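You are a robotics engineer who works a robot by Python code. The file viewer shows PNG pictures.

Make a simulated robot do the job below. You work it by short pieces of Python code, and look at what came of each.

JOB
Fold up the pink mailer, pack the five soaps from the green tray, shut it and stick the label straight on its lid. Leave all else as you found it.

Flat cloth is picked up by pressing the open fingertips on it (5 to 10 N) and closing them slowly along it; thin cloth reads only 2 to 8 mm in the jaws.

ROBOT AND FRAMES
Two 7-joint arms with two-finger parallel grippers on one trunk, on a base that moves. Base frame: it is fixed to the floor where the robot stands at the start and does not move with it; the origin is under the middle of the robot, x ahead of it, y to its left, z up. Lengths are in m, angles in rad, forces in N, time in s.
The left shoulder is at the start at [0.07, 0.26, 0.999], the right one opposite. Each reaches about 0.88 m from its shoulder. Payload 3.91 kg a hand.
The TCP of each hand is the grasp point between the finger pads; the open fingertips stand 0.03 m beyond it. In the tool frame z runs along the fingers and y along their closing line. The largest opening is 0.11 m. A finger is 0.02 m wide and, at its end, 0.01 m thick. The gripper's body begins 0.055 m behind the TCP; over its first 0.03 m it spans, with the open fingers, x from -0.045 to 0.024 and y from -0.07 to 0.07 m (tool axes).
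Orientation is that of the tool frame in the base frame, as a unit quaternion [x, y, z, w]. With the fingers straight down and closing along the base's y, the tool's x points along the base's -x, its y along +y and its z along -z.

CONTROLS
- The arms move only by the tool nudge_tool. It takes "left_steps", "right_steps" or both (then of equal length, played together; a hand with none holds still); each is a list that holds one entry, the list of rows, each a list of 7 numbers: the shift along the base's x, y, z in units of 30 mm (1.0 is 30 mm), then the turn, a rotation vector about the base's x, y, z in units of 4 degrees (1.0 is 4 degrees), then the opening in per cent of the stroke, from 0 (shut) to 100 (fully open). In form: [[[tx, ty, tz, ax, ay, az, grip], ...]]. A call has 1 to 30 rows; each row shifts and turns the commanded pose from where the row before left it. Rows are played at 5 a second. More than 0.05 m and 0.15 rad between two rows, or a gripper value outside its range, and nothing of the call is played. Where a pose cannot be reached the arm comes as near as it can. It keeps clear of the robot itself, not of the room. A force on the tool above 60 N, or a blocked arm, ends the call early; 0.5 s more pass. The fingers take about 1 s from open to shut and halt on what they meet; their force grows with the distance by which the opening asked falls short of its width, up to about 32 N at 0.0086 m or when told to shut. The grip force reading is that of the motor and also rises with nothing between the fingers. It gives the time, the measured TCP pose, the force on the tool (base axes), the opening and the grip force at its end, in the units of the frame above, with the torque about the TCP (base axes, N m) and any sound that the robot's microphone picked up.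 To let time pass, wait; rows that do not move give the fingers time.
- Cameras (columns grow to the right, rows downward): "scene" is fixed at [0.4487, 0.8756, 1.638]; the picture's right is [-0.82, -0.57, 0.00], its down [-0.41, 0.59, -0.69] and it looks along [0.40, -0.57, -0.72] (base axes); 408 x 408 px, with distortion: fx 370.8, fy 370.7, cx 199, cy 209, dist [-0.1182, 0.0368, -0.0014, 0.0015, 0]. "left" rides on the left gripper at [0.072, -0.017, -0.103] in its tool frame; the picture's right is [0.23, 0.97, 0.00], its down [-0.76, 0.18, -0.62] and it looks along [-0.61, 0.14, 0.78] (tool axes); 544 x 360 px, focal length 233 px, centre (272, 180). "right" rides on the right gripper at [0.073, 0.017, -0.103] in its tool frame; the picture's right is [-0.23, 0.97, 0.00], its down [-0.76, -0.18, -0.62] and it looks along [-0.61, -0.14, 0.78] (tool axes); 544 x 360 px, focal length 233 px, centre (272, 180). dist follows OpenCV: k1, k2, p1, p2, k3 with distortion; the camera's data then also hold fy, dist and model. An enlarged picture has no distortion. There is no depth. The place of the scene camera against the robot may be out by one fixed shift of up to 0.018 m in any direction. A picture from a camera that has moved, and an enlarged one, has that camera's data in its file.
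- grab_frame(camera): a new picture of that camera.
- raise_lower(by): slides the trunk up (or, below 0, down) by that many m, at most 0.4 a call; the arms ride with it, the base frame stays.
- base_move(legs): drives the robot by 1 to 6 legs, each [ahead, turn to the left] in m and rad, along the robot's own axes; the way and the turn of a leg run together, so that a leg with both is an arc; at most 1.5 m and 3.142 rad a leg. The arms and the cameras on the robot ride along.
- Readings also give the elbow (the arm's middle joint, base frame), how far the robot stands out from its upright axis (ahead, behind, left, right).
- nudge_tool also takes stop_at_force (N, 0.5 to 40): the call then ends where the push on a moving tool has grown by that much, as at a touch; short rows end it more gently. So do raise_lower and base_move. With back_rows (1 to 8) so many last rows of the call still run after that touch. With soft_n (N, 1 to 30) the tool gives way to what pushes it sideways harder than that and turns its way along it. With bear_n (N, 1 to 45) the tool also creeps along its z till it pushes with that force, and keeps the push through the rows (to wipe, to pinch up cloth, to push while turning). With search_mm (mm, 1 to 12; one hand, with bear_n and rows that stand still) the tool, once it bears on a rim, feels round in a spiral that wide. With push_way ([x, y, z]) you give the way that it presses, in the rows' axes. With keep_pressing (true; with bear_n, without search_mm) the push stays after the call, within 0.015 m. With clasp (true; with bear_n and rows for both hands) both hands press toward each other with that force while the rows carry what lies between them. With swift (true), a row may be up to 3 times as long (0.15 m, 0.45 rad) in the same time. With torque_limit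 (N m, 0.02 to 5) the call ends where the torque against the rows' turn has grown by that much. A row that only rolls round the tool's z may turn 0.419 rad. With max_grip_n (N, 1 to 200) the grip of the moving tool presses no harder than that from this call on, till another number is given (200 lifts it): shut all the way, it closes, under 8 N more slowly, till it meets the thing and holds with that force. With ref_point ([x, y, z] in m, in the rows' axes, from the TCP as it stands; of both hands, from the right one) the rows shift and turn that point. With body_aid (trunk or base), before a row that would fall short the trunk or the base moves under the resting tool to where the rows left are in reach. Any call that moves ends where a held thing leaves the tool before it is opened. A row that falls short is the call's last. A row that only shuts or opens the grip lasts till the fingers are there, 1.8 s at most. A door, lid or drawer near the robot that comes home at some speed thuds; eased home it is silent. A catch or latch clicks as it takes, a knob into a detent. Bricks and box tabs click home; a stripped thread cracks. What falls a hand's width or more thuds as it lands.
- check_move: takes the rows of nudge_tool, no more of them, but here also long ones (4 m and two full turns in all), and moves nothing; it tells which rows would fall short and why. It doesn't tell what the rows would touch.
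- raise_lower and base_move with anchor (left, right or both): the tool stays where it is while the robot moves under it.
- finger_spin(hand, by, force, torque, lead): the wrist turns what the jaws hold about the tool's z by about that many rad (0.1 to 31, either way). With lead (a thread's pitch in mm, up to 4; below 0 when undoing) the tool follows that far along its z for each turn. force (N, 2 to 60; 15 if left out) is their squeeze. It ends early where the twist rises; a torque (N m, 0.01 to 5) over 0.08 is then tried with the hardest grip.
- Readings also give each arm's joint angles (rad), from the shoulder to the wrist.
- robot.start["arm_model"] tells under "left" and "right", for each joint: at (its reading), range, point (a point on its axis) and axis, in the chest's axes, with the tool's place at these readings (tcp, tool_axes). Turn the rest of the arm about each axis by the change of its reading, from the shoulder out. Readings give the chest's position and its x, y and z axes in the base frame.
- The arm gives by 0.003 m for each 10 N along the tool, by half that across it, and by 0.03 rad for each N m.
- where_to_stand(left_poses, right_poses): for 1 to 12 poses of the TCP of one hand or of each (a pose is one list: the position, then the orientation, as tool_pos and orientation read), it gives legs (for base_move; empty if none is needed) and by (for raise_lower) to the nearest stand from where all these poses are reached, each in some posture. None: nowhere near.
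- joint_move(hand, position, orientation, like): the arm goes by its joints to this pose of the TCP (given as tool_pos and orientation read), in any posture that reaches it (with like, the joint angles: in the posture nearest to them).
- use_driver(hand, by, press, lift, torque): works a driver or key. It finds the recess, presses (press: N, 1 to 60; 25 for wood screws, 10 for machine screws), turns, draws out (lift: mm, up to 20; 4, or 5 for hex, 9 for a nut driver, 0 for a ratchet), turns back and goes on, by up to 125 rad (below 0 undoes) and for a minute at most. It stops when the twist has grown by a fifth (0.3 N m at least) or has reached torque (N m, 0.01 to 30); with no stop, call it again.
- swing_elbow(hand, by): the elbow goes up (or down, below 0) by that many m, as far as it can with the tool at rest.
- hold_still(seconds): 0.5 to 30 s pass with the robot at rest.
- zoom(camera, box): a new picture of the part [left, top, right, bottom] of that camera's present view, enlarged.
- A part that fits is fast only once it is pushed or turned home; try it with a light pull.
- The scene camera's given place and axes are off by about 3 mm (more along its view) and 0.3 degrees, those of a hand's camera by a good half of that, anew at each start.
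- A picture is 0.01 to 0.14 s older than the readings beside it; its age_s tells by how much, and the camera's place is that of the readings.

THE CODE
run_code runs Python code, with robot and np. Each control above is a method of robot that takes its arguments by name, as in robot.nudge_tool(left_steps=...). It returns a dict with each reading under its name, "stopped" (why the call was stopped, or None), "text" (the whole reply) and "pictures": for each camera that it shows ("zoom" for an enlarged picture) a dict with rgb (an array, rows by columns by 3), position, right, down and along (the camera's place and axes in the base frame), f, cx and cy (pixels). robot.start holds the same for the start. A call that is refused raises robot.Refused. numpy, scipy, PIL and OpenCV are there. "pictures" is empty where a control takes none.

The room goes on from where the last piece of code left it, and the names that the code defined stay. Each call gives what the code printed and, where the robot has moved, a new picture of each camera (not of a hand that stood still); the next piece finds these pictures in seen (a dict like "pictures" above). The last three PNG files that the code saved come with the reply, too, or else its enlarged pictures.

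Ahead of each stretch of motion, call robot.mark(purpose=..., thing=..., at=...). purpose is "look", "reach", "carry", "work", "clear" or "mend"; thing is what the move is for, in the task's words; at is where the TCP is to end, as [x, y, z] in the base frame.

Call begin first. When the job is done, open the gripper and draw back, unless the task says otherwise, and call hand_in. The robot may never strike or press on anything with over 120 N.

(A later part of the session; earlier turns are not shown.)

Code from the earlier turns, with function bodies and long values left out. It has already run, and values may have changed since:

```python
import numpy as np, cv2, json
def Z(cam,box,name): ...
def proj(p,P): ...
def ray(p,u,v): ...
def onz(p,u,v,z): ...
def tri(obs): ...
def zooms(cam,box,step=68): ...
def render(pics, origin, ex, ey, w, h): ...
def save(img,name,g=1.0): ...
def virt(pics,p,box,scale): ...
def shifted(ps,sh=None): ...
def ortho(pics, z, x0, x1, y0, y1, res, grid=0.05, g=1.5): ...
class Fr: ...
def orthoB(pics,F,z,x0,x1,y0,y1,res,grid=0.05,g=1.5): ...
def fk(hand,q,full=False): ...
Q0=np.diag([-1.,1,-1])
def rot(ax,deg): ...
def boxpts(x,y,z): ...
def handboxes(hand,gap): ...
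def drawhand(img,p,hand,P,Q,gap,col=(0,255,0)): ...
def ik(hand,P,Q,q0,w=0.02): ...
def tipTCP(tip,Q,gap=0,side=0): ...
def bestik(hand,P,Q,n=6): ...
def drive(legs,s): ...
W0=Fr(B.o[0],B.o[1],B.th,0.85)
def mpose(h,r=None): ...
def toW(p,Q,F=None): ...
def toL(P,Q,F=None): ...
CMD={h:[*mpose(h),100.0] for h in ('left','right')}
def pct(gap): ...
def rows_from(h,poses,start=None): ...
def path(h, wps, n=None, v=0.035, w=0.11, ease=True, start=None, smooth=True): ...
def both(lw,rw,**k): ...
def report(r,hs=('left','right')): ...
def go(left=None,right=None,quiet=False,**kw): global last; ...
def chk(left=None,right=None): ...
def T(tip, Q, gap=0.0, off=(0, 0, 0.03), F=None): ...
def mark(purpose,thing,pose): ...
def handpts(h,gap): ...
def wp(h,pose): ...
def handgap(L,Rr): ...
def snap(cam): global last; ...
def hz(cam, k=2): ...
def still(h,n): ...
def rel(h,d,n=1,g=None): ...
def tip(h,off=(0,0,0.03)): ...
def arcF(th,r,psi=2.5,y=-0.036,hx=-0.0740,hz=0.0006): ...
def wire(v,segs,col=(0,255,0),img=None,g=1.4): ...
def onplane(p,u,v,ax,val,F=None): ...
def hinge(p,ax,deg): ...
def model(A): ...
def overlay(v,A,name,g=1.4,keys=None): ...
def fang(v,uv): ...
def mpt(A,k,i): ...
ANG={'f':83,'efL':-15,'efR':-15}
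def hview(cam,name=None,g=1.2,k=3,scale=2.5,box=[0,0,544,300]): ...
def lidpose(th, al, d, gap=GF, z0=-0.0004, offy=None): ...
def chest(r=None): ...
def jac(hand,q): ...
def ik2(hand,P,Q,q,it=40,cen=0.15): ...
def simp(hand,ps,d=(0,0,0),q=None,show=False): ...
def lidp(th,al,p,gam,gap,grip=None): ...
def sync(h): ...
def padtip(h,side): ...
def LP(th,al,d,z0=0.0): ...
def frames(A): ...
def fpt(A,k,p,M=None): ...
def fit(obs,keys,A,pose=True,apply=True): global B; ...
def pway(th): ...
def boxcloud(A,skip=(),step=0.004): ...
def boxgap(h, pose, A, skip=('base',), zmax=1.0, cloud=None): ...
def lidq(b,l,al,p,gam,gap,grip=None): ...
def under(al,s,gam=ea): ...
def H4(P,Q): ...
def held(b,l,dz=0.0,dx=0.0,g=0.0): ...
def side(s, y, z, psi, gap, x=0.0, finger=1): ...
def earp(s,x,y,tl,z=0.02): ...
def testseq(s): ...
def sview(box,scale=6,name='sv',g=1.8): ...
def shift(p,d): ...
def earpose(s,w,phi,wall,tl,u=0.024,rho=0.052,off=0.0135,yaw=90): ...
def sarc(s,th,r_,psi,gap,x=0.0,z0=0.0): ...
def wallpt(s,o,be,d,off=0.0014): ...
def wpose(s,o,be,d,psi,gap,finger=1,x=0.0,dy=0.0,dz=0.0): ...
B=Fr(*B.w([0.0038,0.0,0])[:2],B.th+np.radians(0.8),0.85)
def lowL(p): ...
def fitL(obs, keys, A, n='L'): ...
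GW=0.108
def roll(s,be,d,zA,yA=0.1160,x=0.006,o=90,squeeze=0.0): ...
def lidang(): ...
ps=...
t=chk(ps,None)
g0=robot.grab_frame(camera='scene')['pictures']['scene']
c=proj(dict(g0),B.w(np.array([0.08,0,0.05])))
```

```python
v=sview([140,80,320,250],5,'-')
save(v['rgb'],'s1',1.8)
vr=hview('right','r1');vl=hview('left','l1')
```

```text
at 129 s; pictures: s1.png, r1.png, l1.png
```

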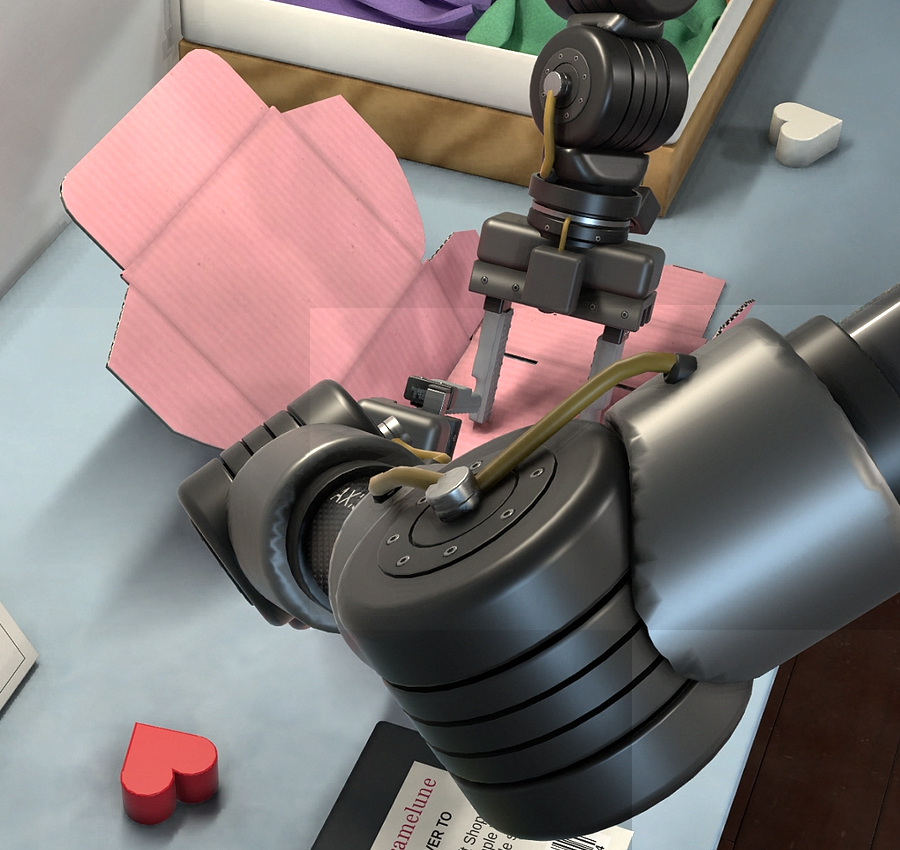

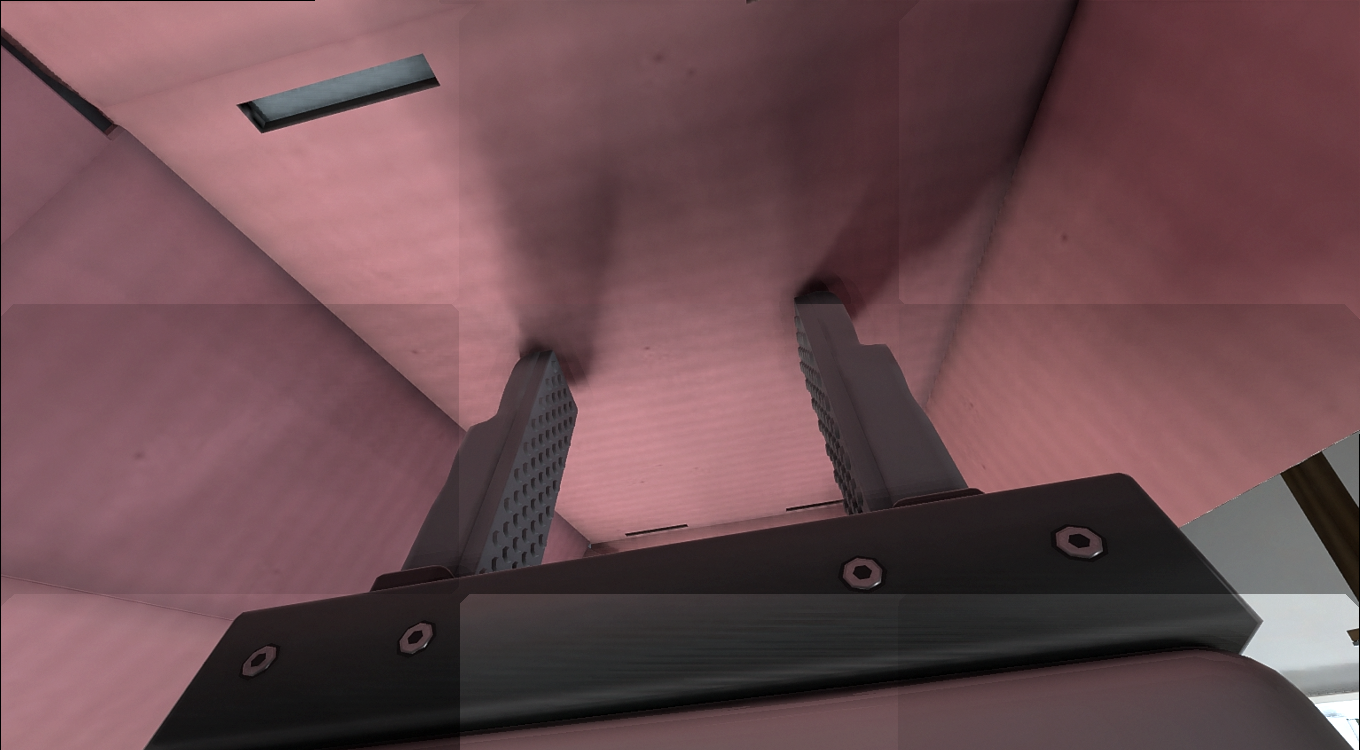

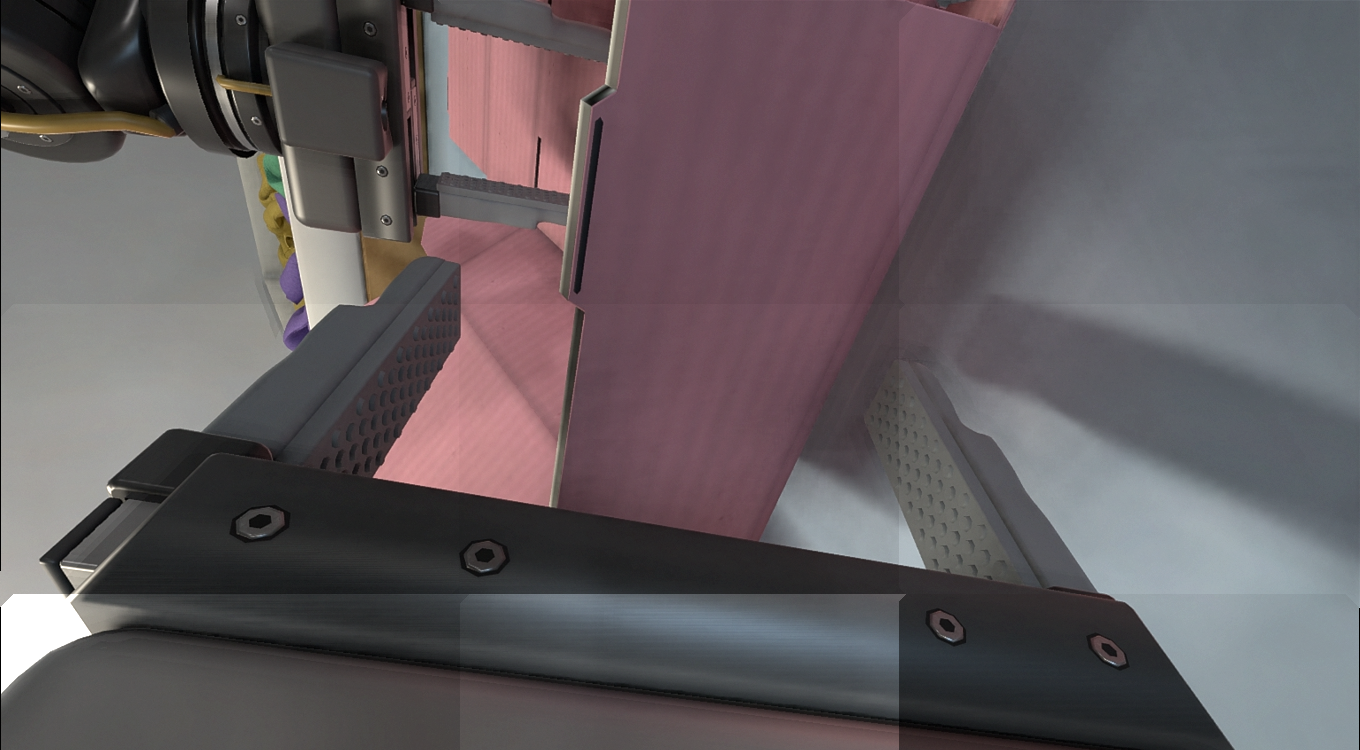

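```python
obs=[(v,np.array([272,106.]),'l',(0.287,-0.104)),(v,np.array([122,277.]),'l',(0.287,0.104)),(v,np.array([341,96.]),'dR',(0.259,-0.163)),(v,np.array([107,368.]),'dL',(0.259,0.163)),(v,np.array([447,234.]),'ebR',(0.138,-0.157)),(v,np.array([474,230.]),'ebR',(0.1255,-0.181)),(v,np.array([424,263.]),'b',(0.1425,-0.112))]
A=fit(obs,['b','l','dR','dL','ebR'],ANG,pose=False,apply=False)
overlay(v,A,'o1')
def p14(tl,y0,xn,gap,dz=0.0,pit=1.5,back=0.0):
    # near pad's lower tip corner at (xn,y0,0.003+dz)
    Q=rot('y',-pit)@rot('x',tl)@rot('z',90)@Q0
    p=T([xn,y0,0.003+dz],Q,gap,(0.01,gap/2,0.03))
    return (p[0]-back*p[1][:,2],p[1],p[2])
for tl in (30,35,40,45):
  for y0 in (-0.105,-0.115):
    a=p14(tl,y0,0.002,0.11);b_=p14(tl,y0,0.002,0.075);pre=p14(tl,y0,0.002,0.11,back=0.09)
    A2=dict(A,b=90,l=-20,ebR=0)
    ps=path('right',[pre,a,b_])
    s=simp('right',ps)
    print(tl,y0,'reach',s[0],s[1],'gap open',boxgap('right',a,A,skip=('base','oR','sR','iR')),'closed',boxgap('right',b_,A2,skip=('base','oR','sR','iR','b','ebR')),'low',B.l(wp('right',a))[:,2].min().round(4) if True else 0)
print(B.l(p14(40,-0.11,0.002,0.11)[0]+p14(40,-0.11,0.002,0.11)[1]@np.array([0.01,-0.055,0.03])))
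```

```text
pose [-0.  0. -0.] {'b': np.float64(60.0), 'l': np.float64(-19.3), 'dR': np.float64(2.8), 'dL': np.float64(-1.6), 'ebR': np.float64(0.4)} res mm [-1.  -0.5 -0.2 -1.1 -2.1 -2.4 -0.1 -0.1  2.7 -2.  -2.3 -1.   0.1 -2. ]
30 -0.105 reach 0.0 0.598 gap open (-5, 5) closed (-6, 7) low 0.0027
30 -0.115 reach 0.0 0.597 gap open (-3, 5) closed (-5, 8) low 0.0027
35 -0.105 reach 0.0 0.648 gap open (-4, 5) closed (-6, 8) low 0.0027
35 -0.115 reach 0.0 0.646 gap open (0, 6) closed (-5, 8) low 0.0027
40 -0.105 reach 0.0 0.691 gap open (-2, 6) closed (-5, 8) low 0.0027
40 -0.115 reach 0.0 0.682 gap open (2, 6) closed (1, 8) low 0.0027
45 -0.105 reach 0.0 0.727 gap open (0, 6) closed (1, 8) low 0.0027
45 -0.115 reach 0.0 0.717 gap open (4, 5) closed (8, 8) low 0.0027
[ 0.11196231 -0.11        0.00587946]
at 129 s; pictures: o1.png
```

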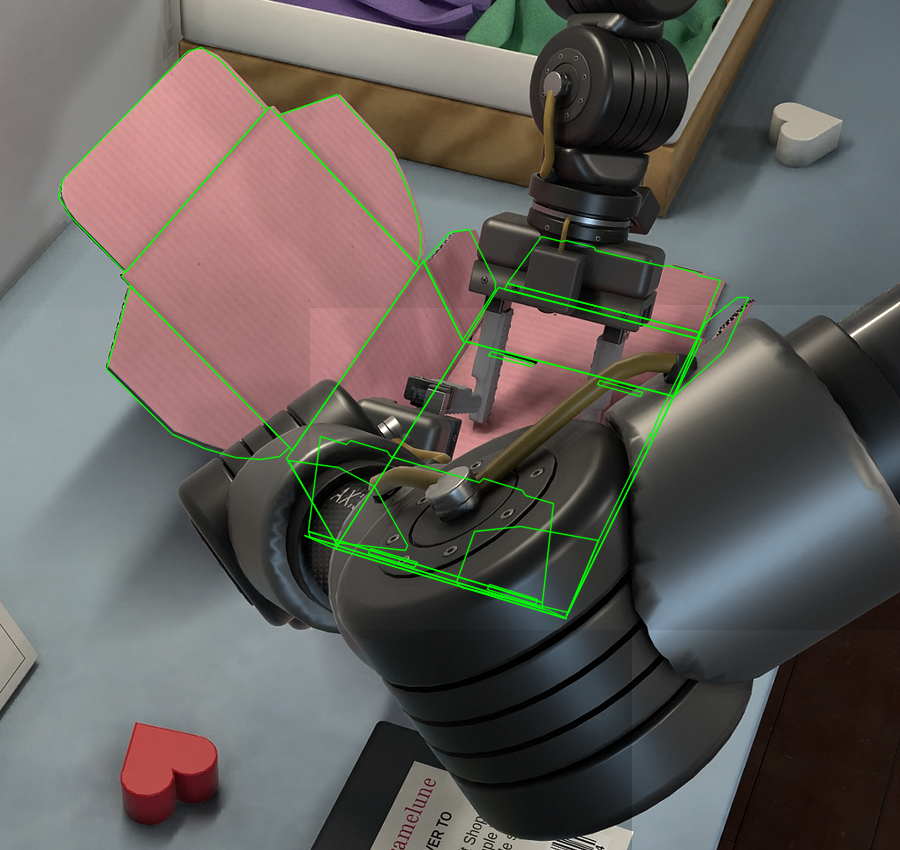

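```python
ANG.update(b=61,l=-20,dR=2,ebR=0)
def p14b(tl,y0,z,xn,gap): return p14(tl,y0,xn,gap,dz=z-0.003)
print(tip('right'),padtip('right',1),padtip('right',-1))
w0=shift(tuple(CMD['right']),(0,-0.01,0.03))
wps=[w0,p14b(25,-0.12,0.066,-0.035,0.085),p14b(25,-0.168,0.072,-0.002,0.11),p14b(28,-0.162,0.055,0.006,0.11),p14b(33,-0.147,0.034,0.006,0.11),p14b(40,-0.127,0.015,0.006,0.11),p14b(45,-0.113,0.006,0.006,0.11)]
ps=path('right',wps,v=0.025,w=0.09)
print(len(ps),simp('right',ps)[:2])
for p in ps:
    W=W0.l(wp('right',p));m=(W[:,2]<0.135)&(W[:,0]>0.0)
    print(B.l(p[0]).round(3),round(p[2]),boxgap('right',p,ANG,skip=('base','oR','sR','iR')),'tray',round(W[m,1].min(),3) if m.any() else None)
chk(right=ps)
```

```text
[-0.00039943 -0.03446119  0.00704027] [-0.03049556 -0.03494289  0.00706405] [ 0.02969671 -0.03397948  0.00701649]
13 (np.float64(0.0), np.float64(0.537))
[ 0.    -0.049  0.047] 55 (37, 1) tray -0.202
[ 0.001 -0.058  0.067] 56 (40, 1) tray -0.207
[ 0.001 -0.077  0.081] 63 (38, 1) tray -0.219
[ 0.003 -0.102  0.092] 70 (38, 1) tray -0.239
[ 0.007 -0.123  0.098] 77 (41, 0) tray -0.171
[ 0.02  -0.144  0.102] 85 (32, 4) tray -0.19
[ 0.04  -0.164  0.104] 94 (19, 4) tray -0.208
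[ 0.055 -0.172  0.103] 100 (11, 4) tray -0.218
[ 0.06  -0.163  0.079] 100 (5, 5) tray -0.317
[ 0.06  -0.151  0.06 ] 100 (5, 5) tray -0.315
[ 0.06  -0.14   0.047] 100 (6, 5) tray -0.307
[ 0.06  -0.131  0.039] 100 (3, 6) tray -0.317
[ 0.06  -0.127  0.036] 100 (4, 6) tray -0.323
every row is in reach
at 129 s; pictures: scene
```

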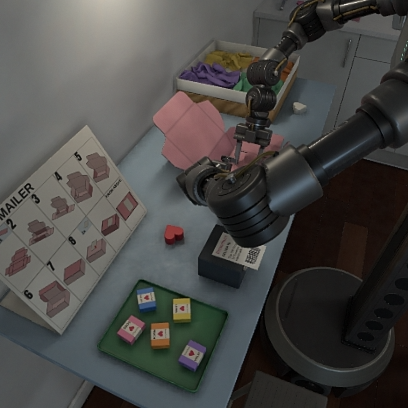

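```python
p1=path('right',wps[:3],v=0.03,w=0.09,ease=False)
p2=path('right',wps[3:],v=0.016,w=0.06,start=p1[-1])
ps=p1+p2;print(len(ps))
mark('reach','back wall of the pink mailer',ps[-1])
r=go(right=ps)
print(padtip('right',1),padtip('right',-1))
v=sview([140,80,320,250],5,'-');overlay(v,ANG,'o1');vr=hview('right','r1')
```

```text
14
R tcp [ 0.0597 -0.1282  0.0318] err mm [-0.6 -1.  -3.9] rot err [0.2 0.8 0.2] F [ 0.1 -3.2  9. ] T [0.02 0.46 0.21] gap 0.1095 0.1 q [ 1.    0.53 -1.76  1.22 -0.46  0.35  0.65]
   None ['t: 132.3', "right joints allow a turn about the tool's z of: [3.316, -4.189]"]
[ 0.00513235 -0.10708904  0.00997333] [ 0.11462264 -0.10667247  0.01137095]
at 132 s; pictures: scene, right, o1.png, r1.png
```

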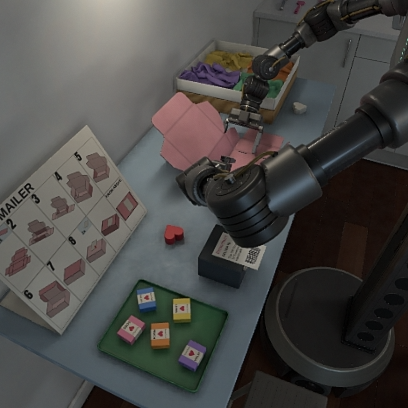

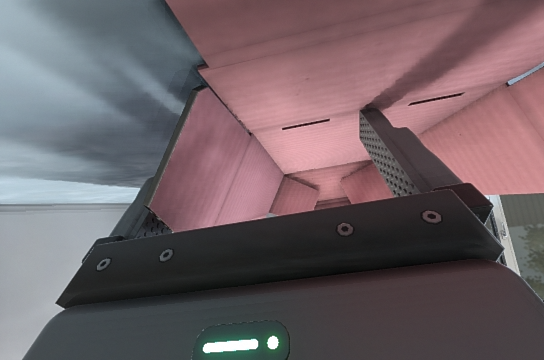

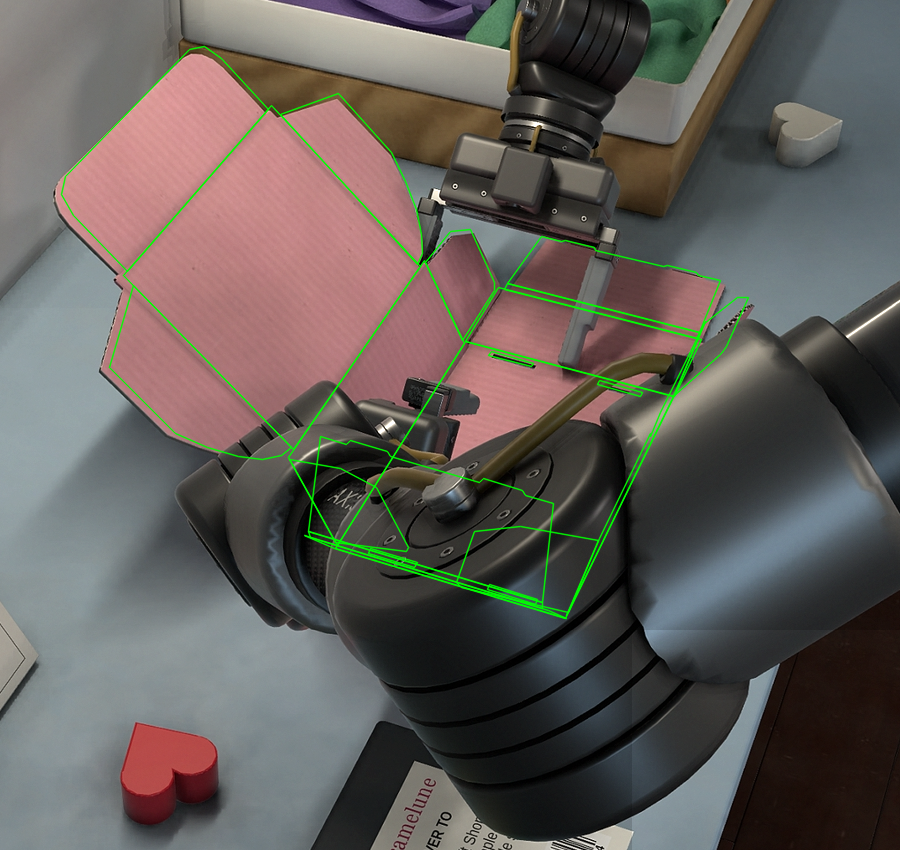

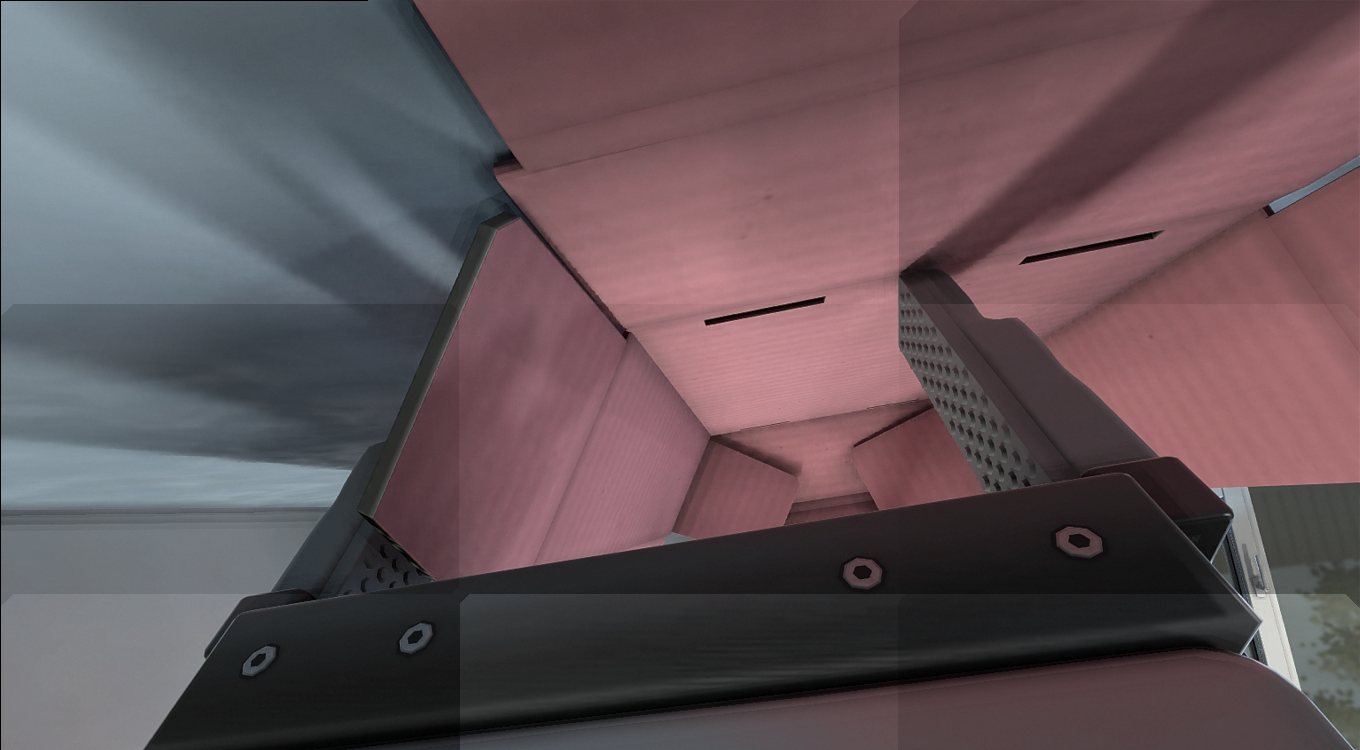

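```python
obs=[(vr,np.array([705,322.]),'base',(0.0543,-0.1087,0.003)),(vr,np.array([825,299.5]),'base',(0.0237,-0.1087,0.003)),(vr,np.array([1022,261.]),'base',(-0.0237,-0.1087,0.003)),(vr,np.array([1161,234.]),'base',(-0.0543,-0.1087,0.003)),(vr,np.array([710,436.]),'base',(0.0735,0.111,0.003)),(vr,np.array([497,177.]),'oR',(0.075,-0.184,0.003)),
 (v,np.array([268,110.]),'l',(0.287,-0.104)),(v,np.array([115,279.]),'l',(0.287,0.104)),(v,np.array([336,99.]),'dR',(0.259,-0.163)),(v,np.array([100,371.]),'dL',(0.259,0.163)),(vr,np.array([368,514.]),'ebR',(0.1255,-0.181))]
A=fit(obs,['b','l','ebR'],ANG,pose=True,apply=True)
print(W0.l(B.o),np.degrees(B.th-W0.th));print(padtip('right',1),padtip('right',-1))
overlay(vr,ANG,'o2');overlay(v,ANG,'o1')
```

```text
pose [-2.47  4.12 -0.66] {'b': np.float64(54.6), 'l': np.float64(-13.6), 'ebR': np.float64(2.6)} res mm [-0.1 -1.1 -0.5 -1.2 -0.6 -1.1 -1.4 -0.9  0.  -1.6  0.7 -0.5 -0.2  0.
  0.2  0.1 -0.6 -0.5  0.2 -0.2  1.1 -1.9]
[ 0.02171842 -0.00961386  0.        ] -1.50753368568355
[ 0.00887461 -0.1111144   0.00997333] [ 0.11835291 -0.10944141  0.01137095]
at 132 s; pictures: o2.png, o1.png
```

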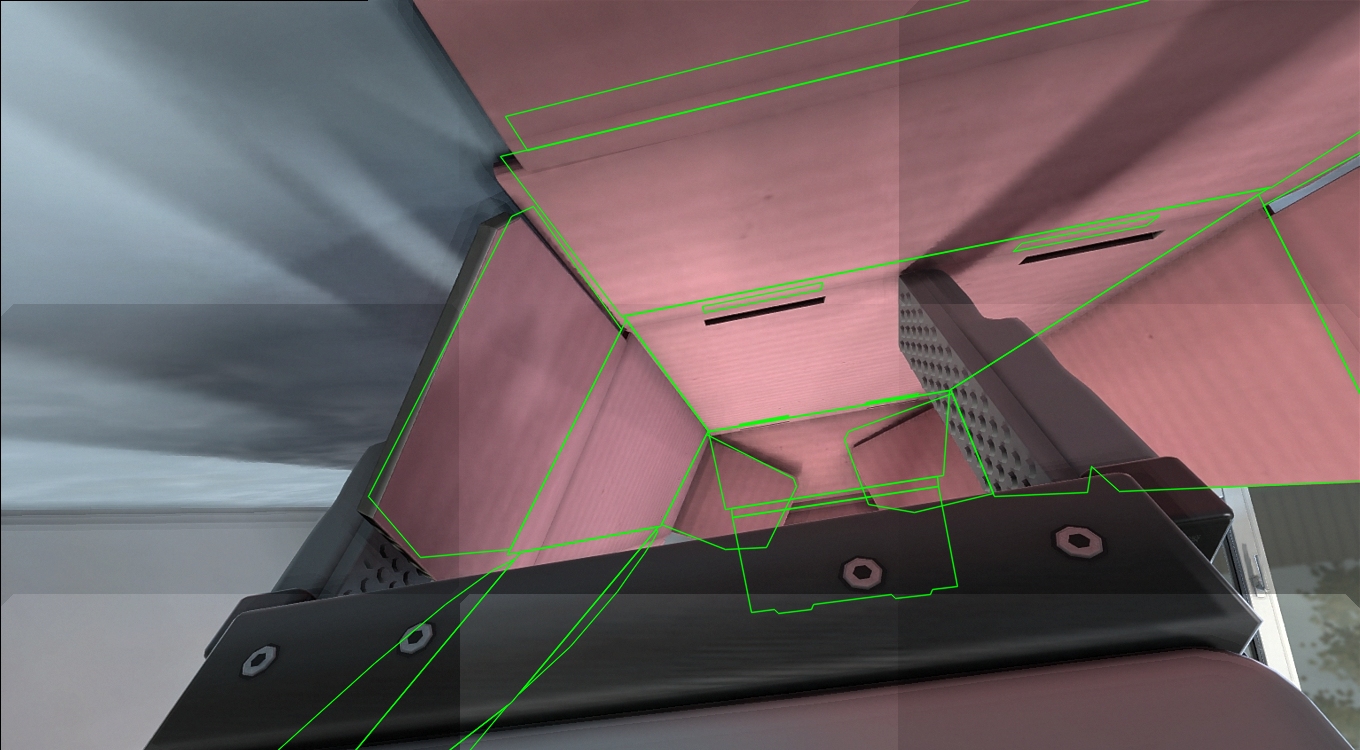

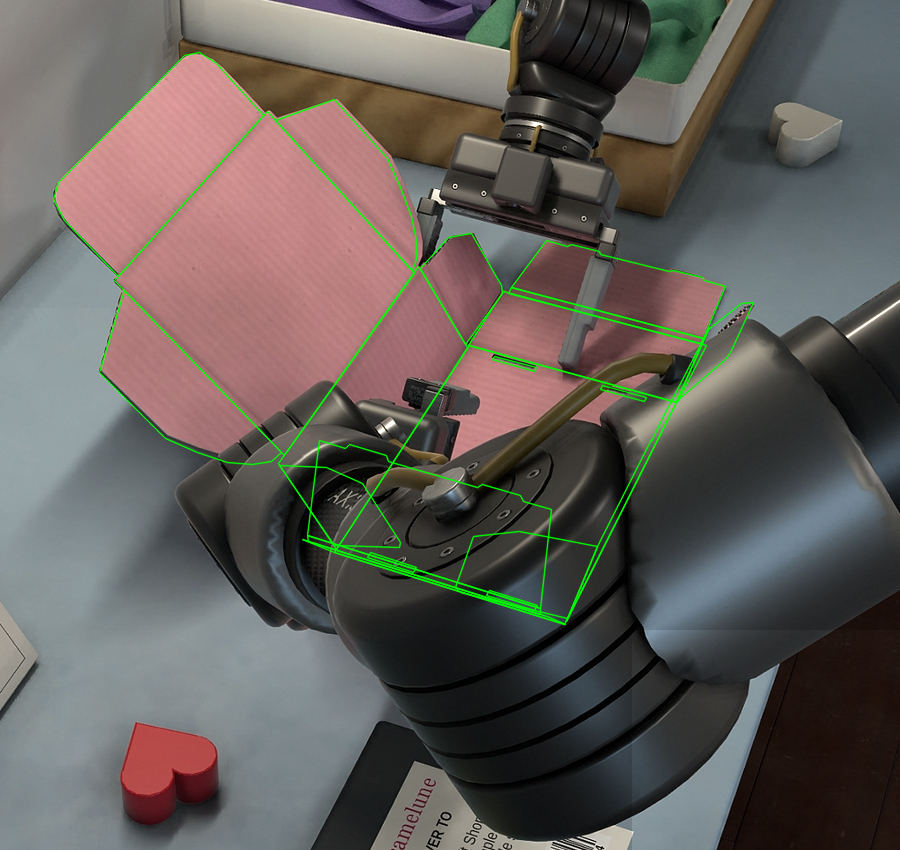

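```python
P,Q,g=CMD['right'];n=9;gt=0.0675
ps=[(P+Q[:,1]*(0.11-gt)/2*(i+1)/n,Q,pct(0.11+(gt-0.11)*(i+1)/n)) for i in range(n)]
ps+= [ps[-1]]*2
mark('work','back wall of the pink mailer',ps[-1])
r=go(right=ps,bear_n=14,push_way=[0,0,-1],keep_pressing=True)
print(padtip('right',1),padtip('right',-1))
v=sview([140,60,320,250],5,'-');save(v['rgb'],'s1',1.8);vr=hview('right','r1');vl=hview('left','l1')
```

```text
R tcp [ 0.0471 -0.1305  0.0301] err mm [ 4.1  0.2 -5.1] rot err [ 0.7  0.8 -0.1] F [ 5.4 -0.3 14.1] T [0.14 0.42 0.01] gap 0.0673 0.1 q [ 0.97  0.56 -1.75  1.29 -0.44  0.29  0.66]
   None ['t: 134.9', "right joints allow a turn about the tool's z of: [3.142, -4.014]"]
[ 0.01350826 -0.10939381  0.00871239] [ 0.08079988 -0.10875583  0.00956111]
at 135 s; pictures: scene, right, s1.png, r1.png, l1.png
```

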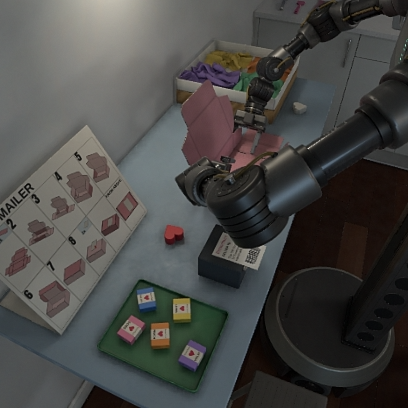

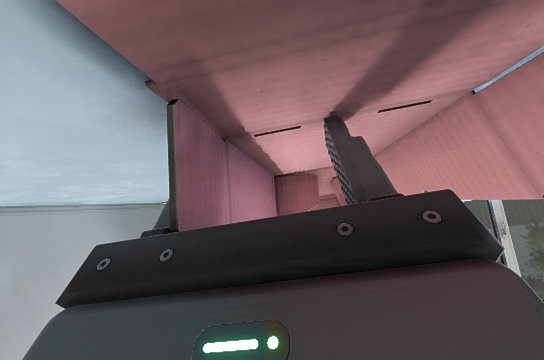

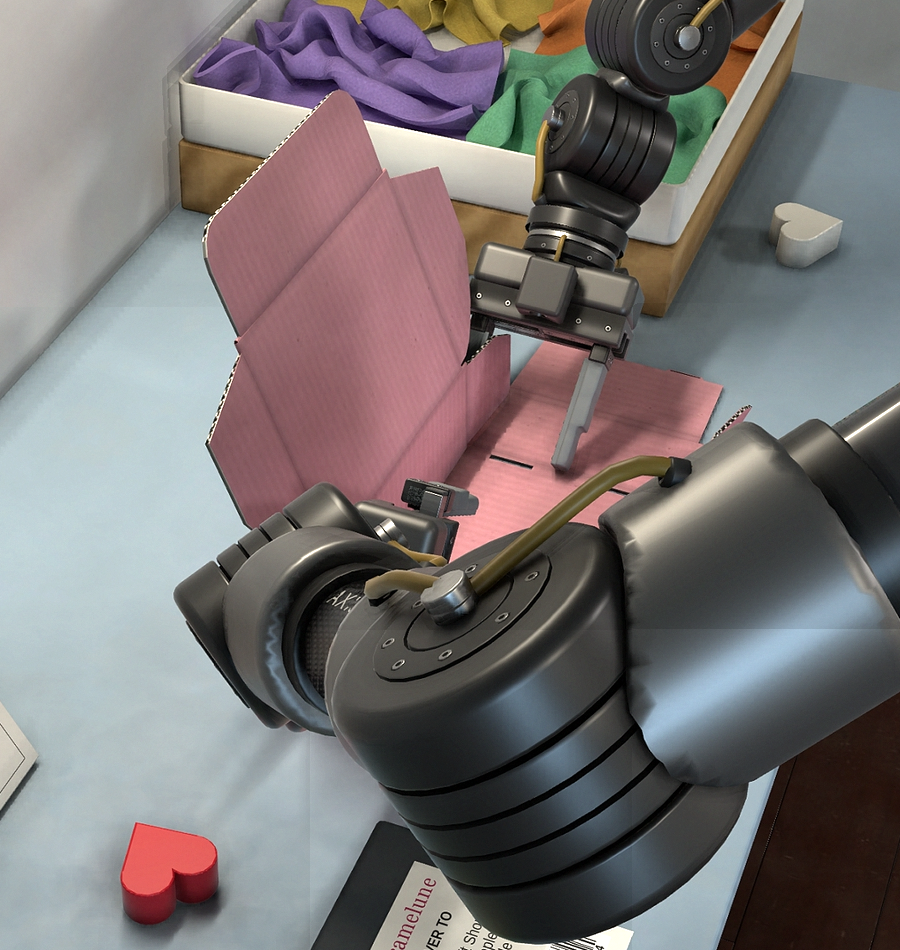

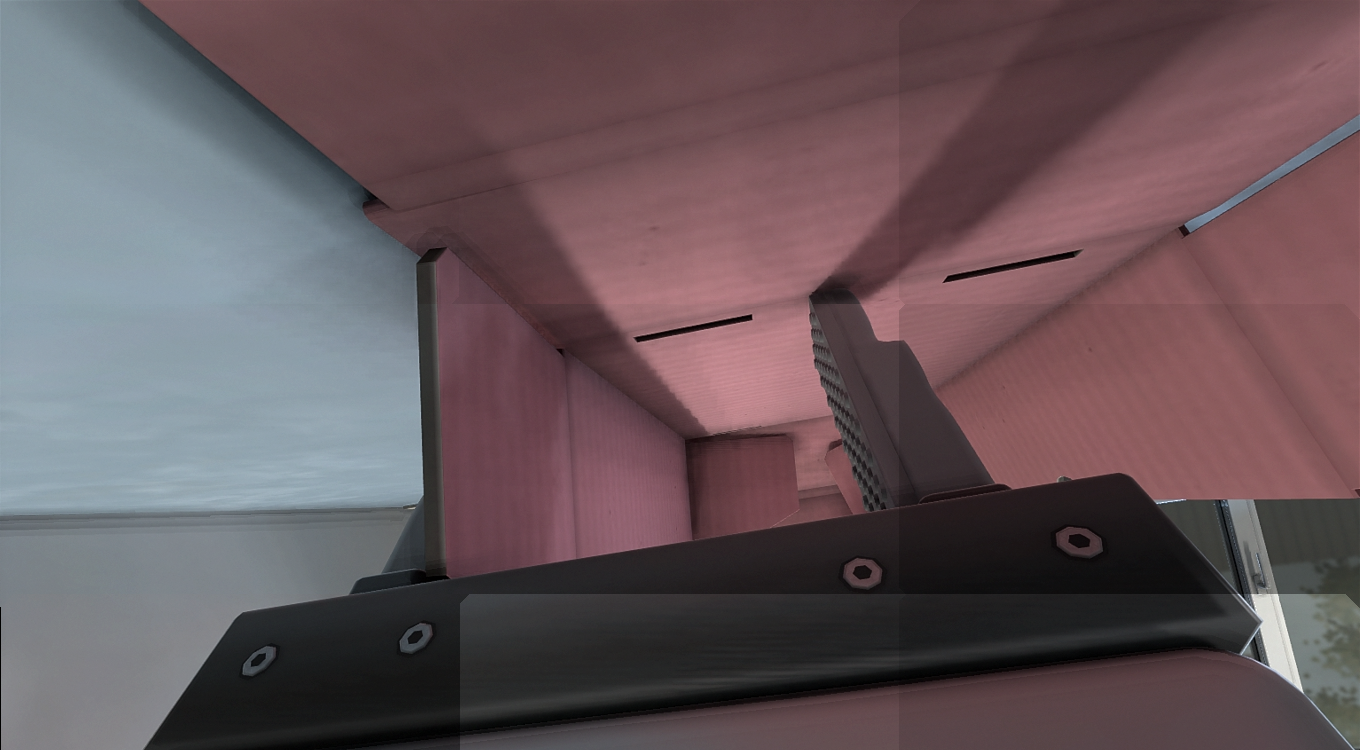

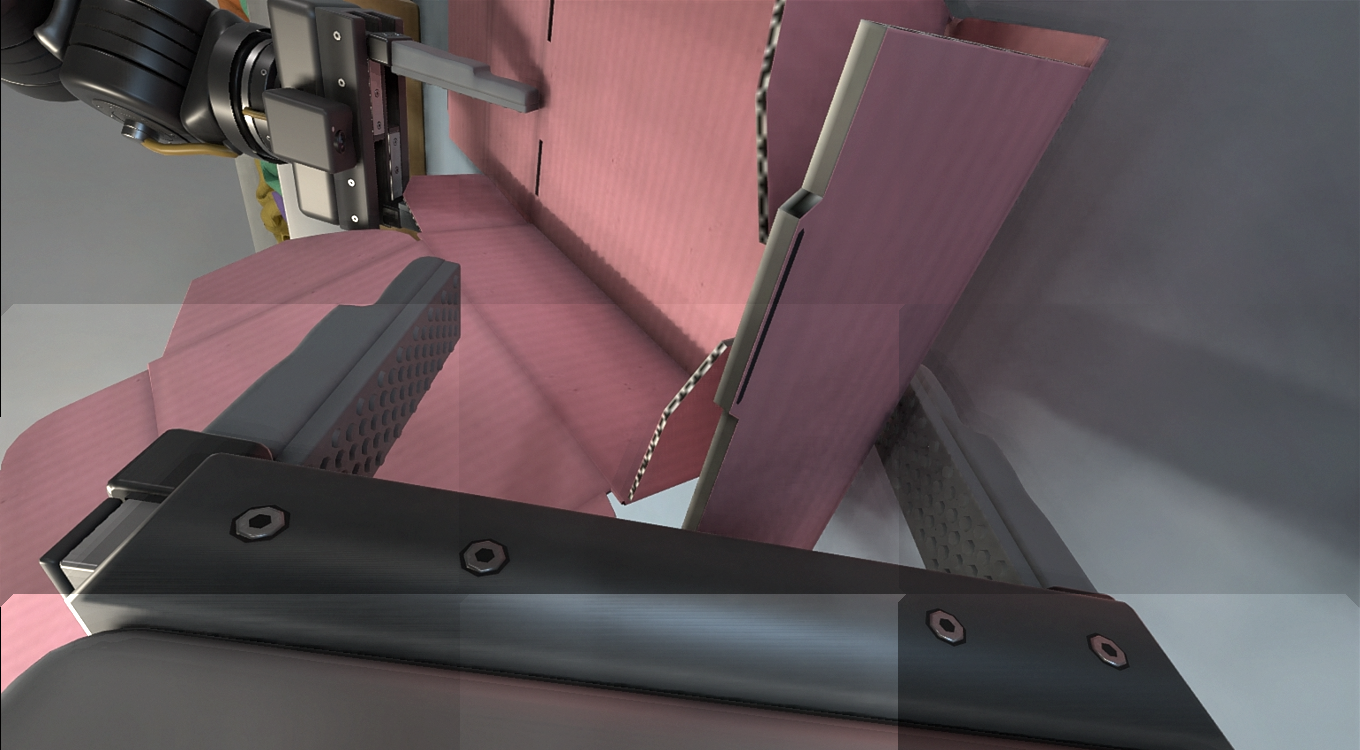

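```python
a=np.array
obs=[(vr,a([635,340.]),'base',(0.0543,-0.1087,0.0022)),(vr,a([752,317]),'base',(0.0237,-0.1087,0.0022)),(vr,a([945,279.]),'base',(-0.0237,-0.1087,0.0022)),(vr,a([1081,253.]),'base',(-0.0543,-0.1087,0.0022)),(vr,a([686,440.]),'base',(0.0735,0.111,0.003)),(vr,a([365,207.]),'oR',(0.075,-0.184,0.0022)),
 (v,a([386,170.]),'l',(0.287,-0.104)),(v,a([237,342.]),'l',(0.287,0.104)),(v,a([439,167.]),'dR',(0.259,-0.163)),(v,a([208,442.]),'dL',(0.259,0.163)),(v,a([510,335.]),'ebR',(0.1255,-0.181)),(v,a([490,457.]),'base',(0.0543,-0.1087,0.0022)),(v,a([533,466.]),'base',(0.0237,-0.1087,0.0022)),
 (vl,a([623,504.]),'b',(0.1425,0.112)),(vl,a([726,342.]),'ebL',(0.1255,0.181)),(vl,a([667,411.]),'ebL',(0.138,0.157)),(vl,a([540,141.]),'base',(0.0237,-0.1087,0.0022)),(vl,a([537,194.]),'base',(0.0543,-0.1087,0.0022)),
 (vl,a([875,24.]),'iL',(-0.068,0.2575)),(vl,a([1106,38.]),'oL',(-0.075,0.184)),(vl,a([1089,68.]),'iL',(-0.071,0.191)),(vl,a([764,243.]),'efL',(-0.1255,0.181))]
ANG.update(b=88,l=-10)
A=fit(obs,['b','l','ebR','ebL','efL','oL','iL'],ANG,pose=True,apply=True)
print(W0.l(B.o),np.degrees(B.th-W0.th));print(padtip('right',1),padtip('right',-1),padtip('left',1))
overlay(vr,ANG,'o2');overlay(v,ANG,'o1');overlay(vl,ANG,'o3')
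```

```text
pose [ 0.9   1.43 -0.07] {'b': np.float64(85.6), 'l': np.float64(-20.6), 'ebR': np.float64(4.5), 'ebL': np.float64(80.6), 'efL': np.float64(73.2), 'oL': np.float64(37.0), 'iL': np.float64(20.8)} res mm [ 0.4 -2.7  0.1 -2.6 -0.1 -2.5 -0.6 -2.5 -1.1 -1.8  1.3 -0.7 -0.7  0.2
  0.6  1.2 -0.5  0.3  1.5  2.1  0.1 -0.2  1.  -0.5  0.3  1.3  1.3 -1.2
 -1.   0.8 -0.4  0.4 -0.3  0.3 -1.1  1.6  0.3 -1.1 -0.2 -0.4  0.5 -0.7
 -1.1  5.4]
[ 0.02265571 -0.00821145  0.        ] -1.5820200214001978
[ 0.01275224 -0.1108039   0.00871239] [ 0.08004298 -0.11007845  0.00956111] [0.00727794 0.15808172 0.03252496]
at 135 s; pictures: o2.png, o1.png, o3.png
```

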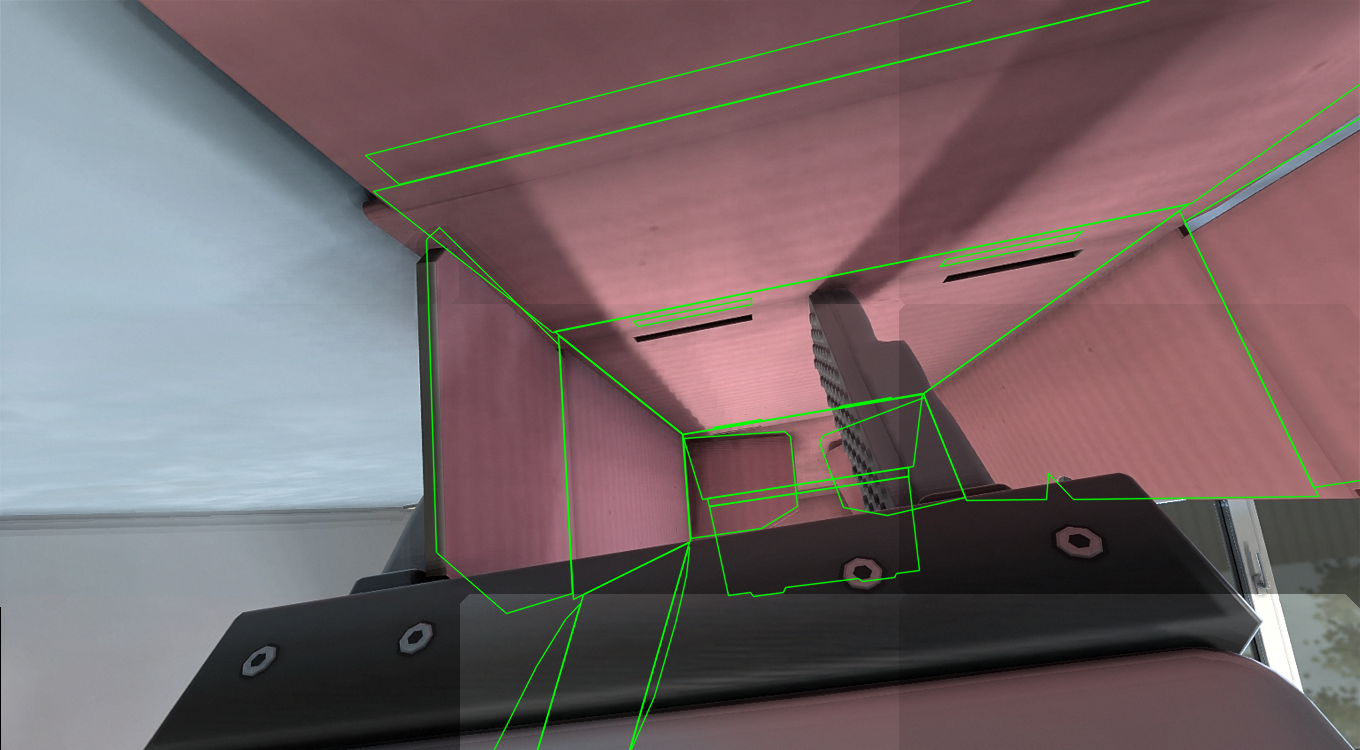

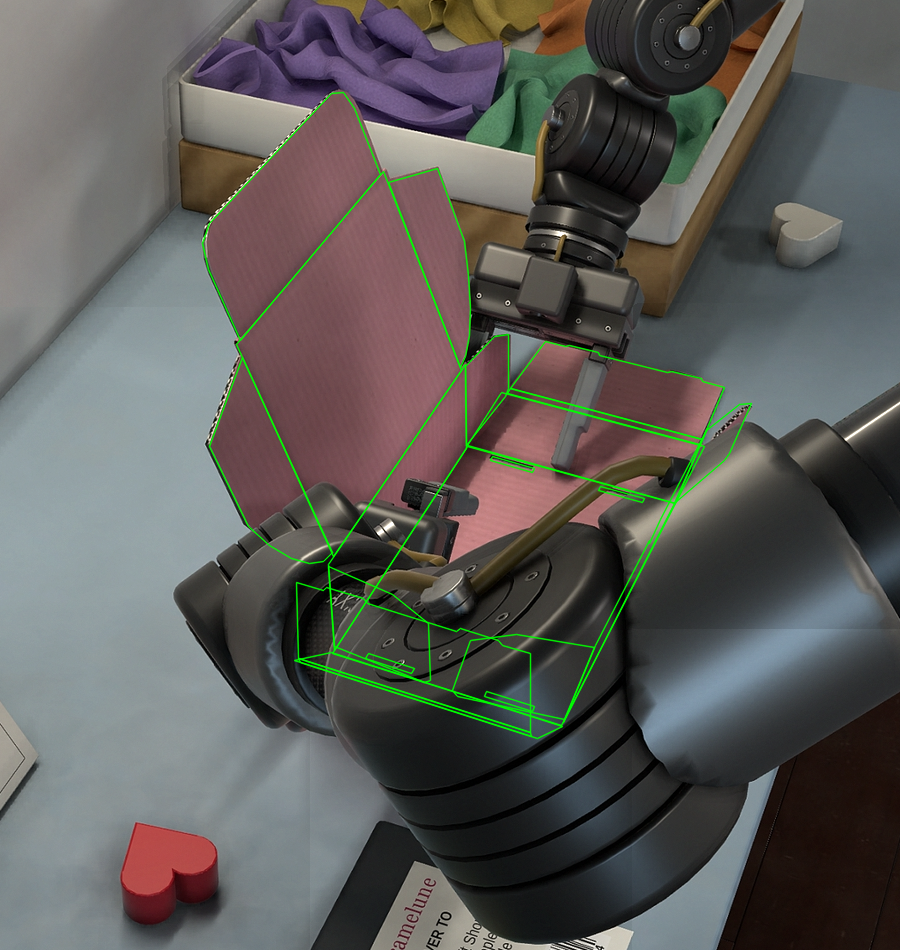

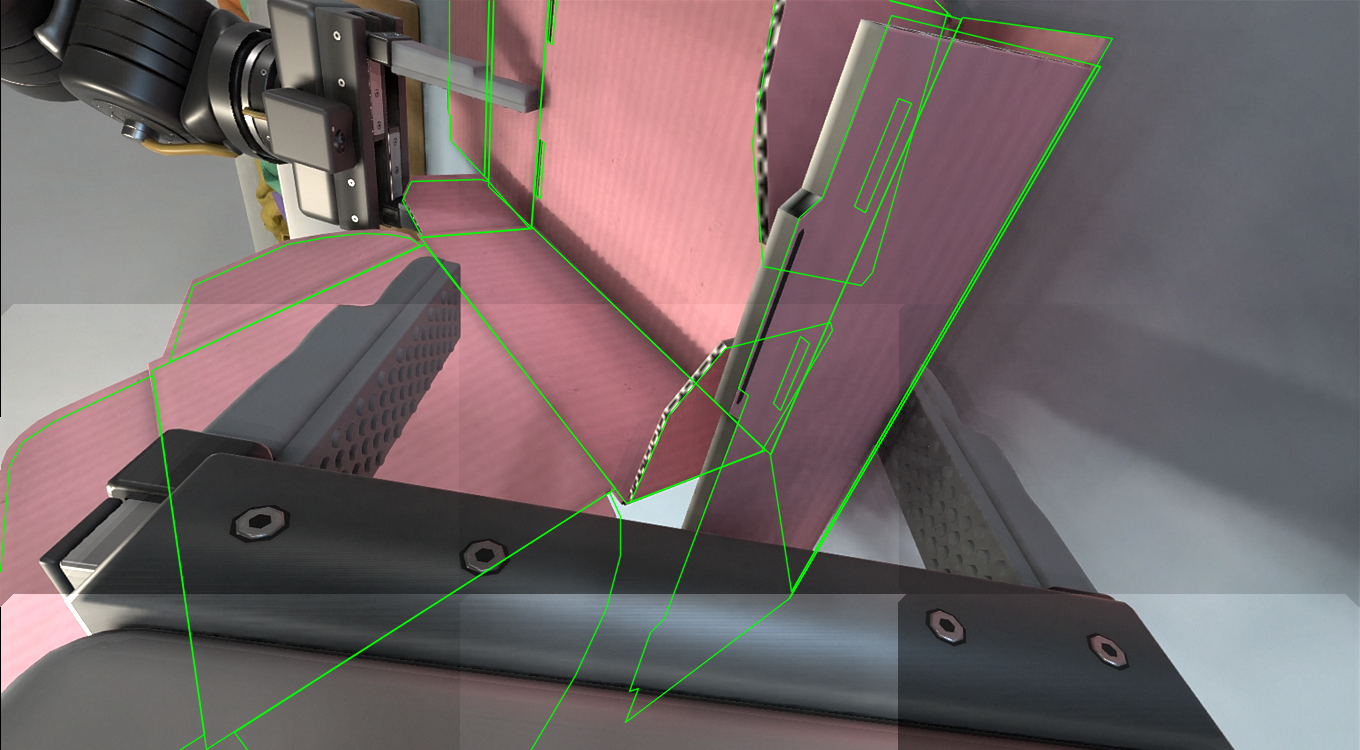

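```python
ANG['f']=79
zA=lambda be: float(np.interp(be,[50,90,120,150,180],[0.060,0.053,0.045,0.032,0.027]))
for be in (50,70,90,105,120,135,150,165,180):
    p,psi,gap=roll(1,be,0.043,zA(be))
    A2=dict(ANG,oL=90,sL=be/2,iL=be/2,efL=90,ebL=90)
    print(be,round(psi,1),round(gap,4),B.l(p[0]).round(3),boxgap('left',p,A2,skip=('base','oL','sL','iL','efL','ebL')),boxgap('left',p,A2,skip=('base','oL'),zmax=-0.03),round(handgap(p,tuple(CMD['right'])),3))
s1=[sarc(1,t,0.060,np.interp(t,[35,89],[54,60]),GW,0.006) for t in (42,52,62,72,81,89)]
s2=[roll(1,be,0.043,zA(be))[0] for be in (50,62,75,90)]
ps=path('left',s1+s2,v=0.014,w=0.07)
print(len(ps),simp('left',ps)[:2]);chk(left=ps)
print(B.l(CMD['left'][0]),B.l(mpose('left')[0]))
```

```text
50 51.1 0.0573 [0.006 0.121 0.101] (59, 9) (59, 9) 0.203
70 37.7 0.0568 [0.006 0.112 0.098] (57, 9) (57, 9) 0.186
90 25.0 0.054 [0.006 0.104 0.092] (56, 9) (55, 2) 0.174
105 17.2 0.0507 [0.006 0.101 0.085] (56, 9) (50, 2) 0.17
120 9.7 0.0457 [0.006 0.099 0.078] (56, 9) (45, 2) 0.17
135 6.3 0.0391 [0.006 0.1   0.07 ] (54, 9) (39, 2) 0.174
150 5.2 0.0306 [0.006 0.103 0.063] (51, 9) (33, 2) 0.181
165 -0.7 0.0204 [0.006 0.105 0.059] (51, 9) (30, 2) 0.187
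180 -3.0 0.0094 [0.006 0.11  0.057] (49, 9) (27, 6) 0.186
14 (np.float64(0.0), np.float64(0.366))
every row is in reach
[0.00560822 0.15204639 0.09630864] [0.00736198 0.15069933 0.0939    ]
at 135 s; pictures: scene
```

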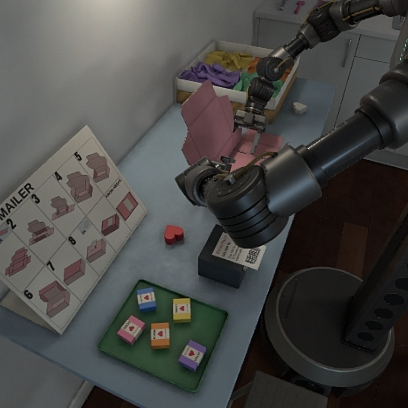

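```python
mid=side(1,0.1165,0.060,57,0.069,0.006)
s2=[roll(1,be,0.043,zA(be),yA=0.1168)[0] for be in (52,64,77,90)]
ps=path('left',s1+[mid]+s2,v=0.014,w=0.06)
print(len(ps))
mark('work','left side wall of the pink mailer',ps[-1])
r=go(left=ps)
print(padtip('left',1),padtip('left',-1),r['right_force'] if 'right_force' in r else [k for k in r if 'force' in k])
vl=hview('left','l1');z=robot.zoom(camera='right',box=[250,140,380,230])['pictures']['zoom'];save(z['rgb'],'rz',1.5)
```

```text
16
L tcp [0.0066 0.1041 0.0921] err mm [ 0.6 -0.3  0.4] rot err [-0.  -0.2  0.3] F [-1.   3.1  2.6] T [-0.1   0.04 -0.04] gap 0.0547 0.1 q [ 1.13  0.51 -1.71  1.65 -0.86 -0.18  2.54]
   None ['t: 138.4', "left joints allow a turn about the tool's z of: [5.76, -0.524]"]
[0.00665855 0.11641751 0.05341345] [0.00683297 0.06672767 0.07628219] ['left_wrist_force', 'left_gripper_force', 'right_wrist_force', 'right_gripper_force']
at 138 s; pictures: scene, left, l1.png, rz.png
```

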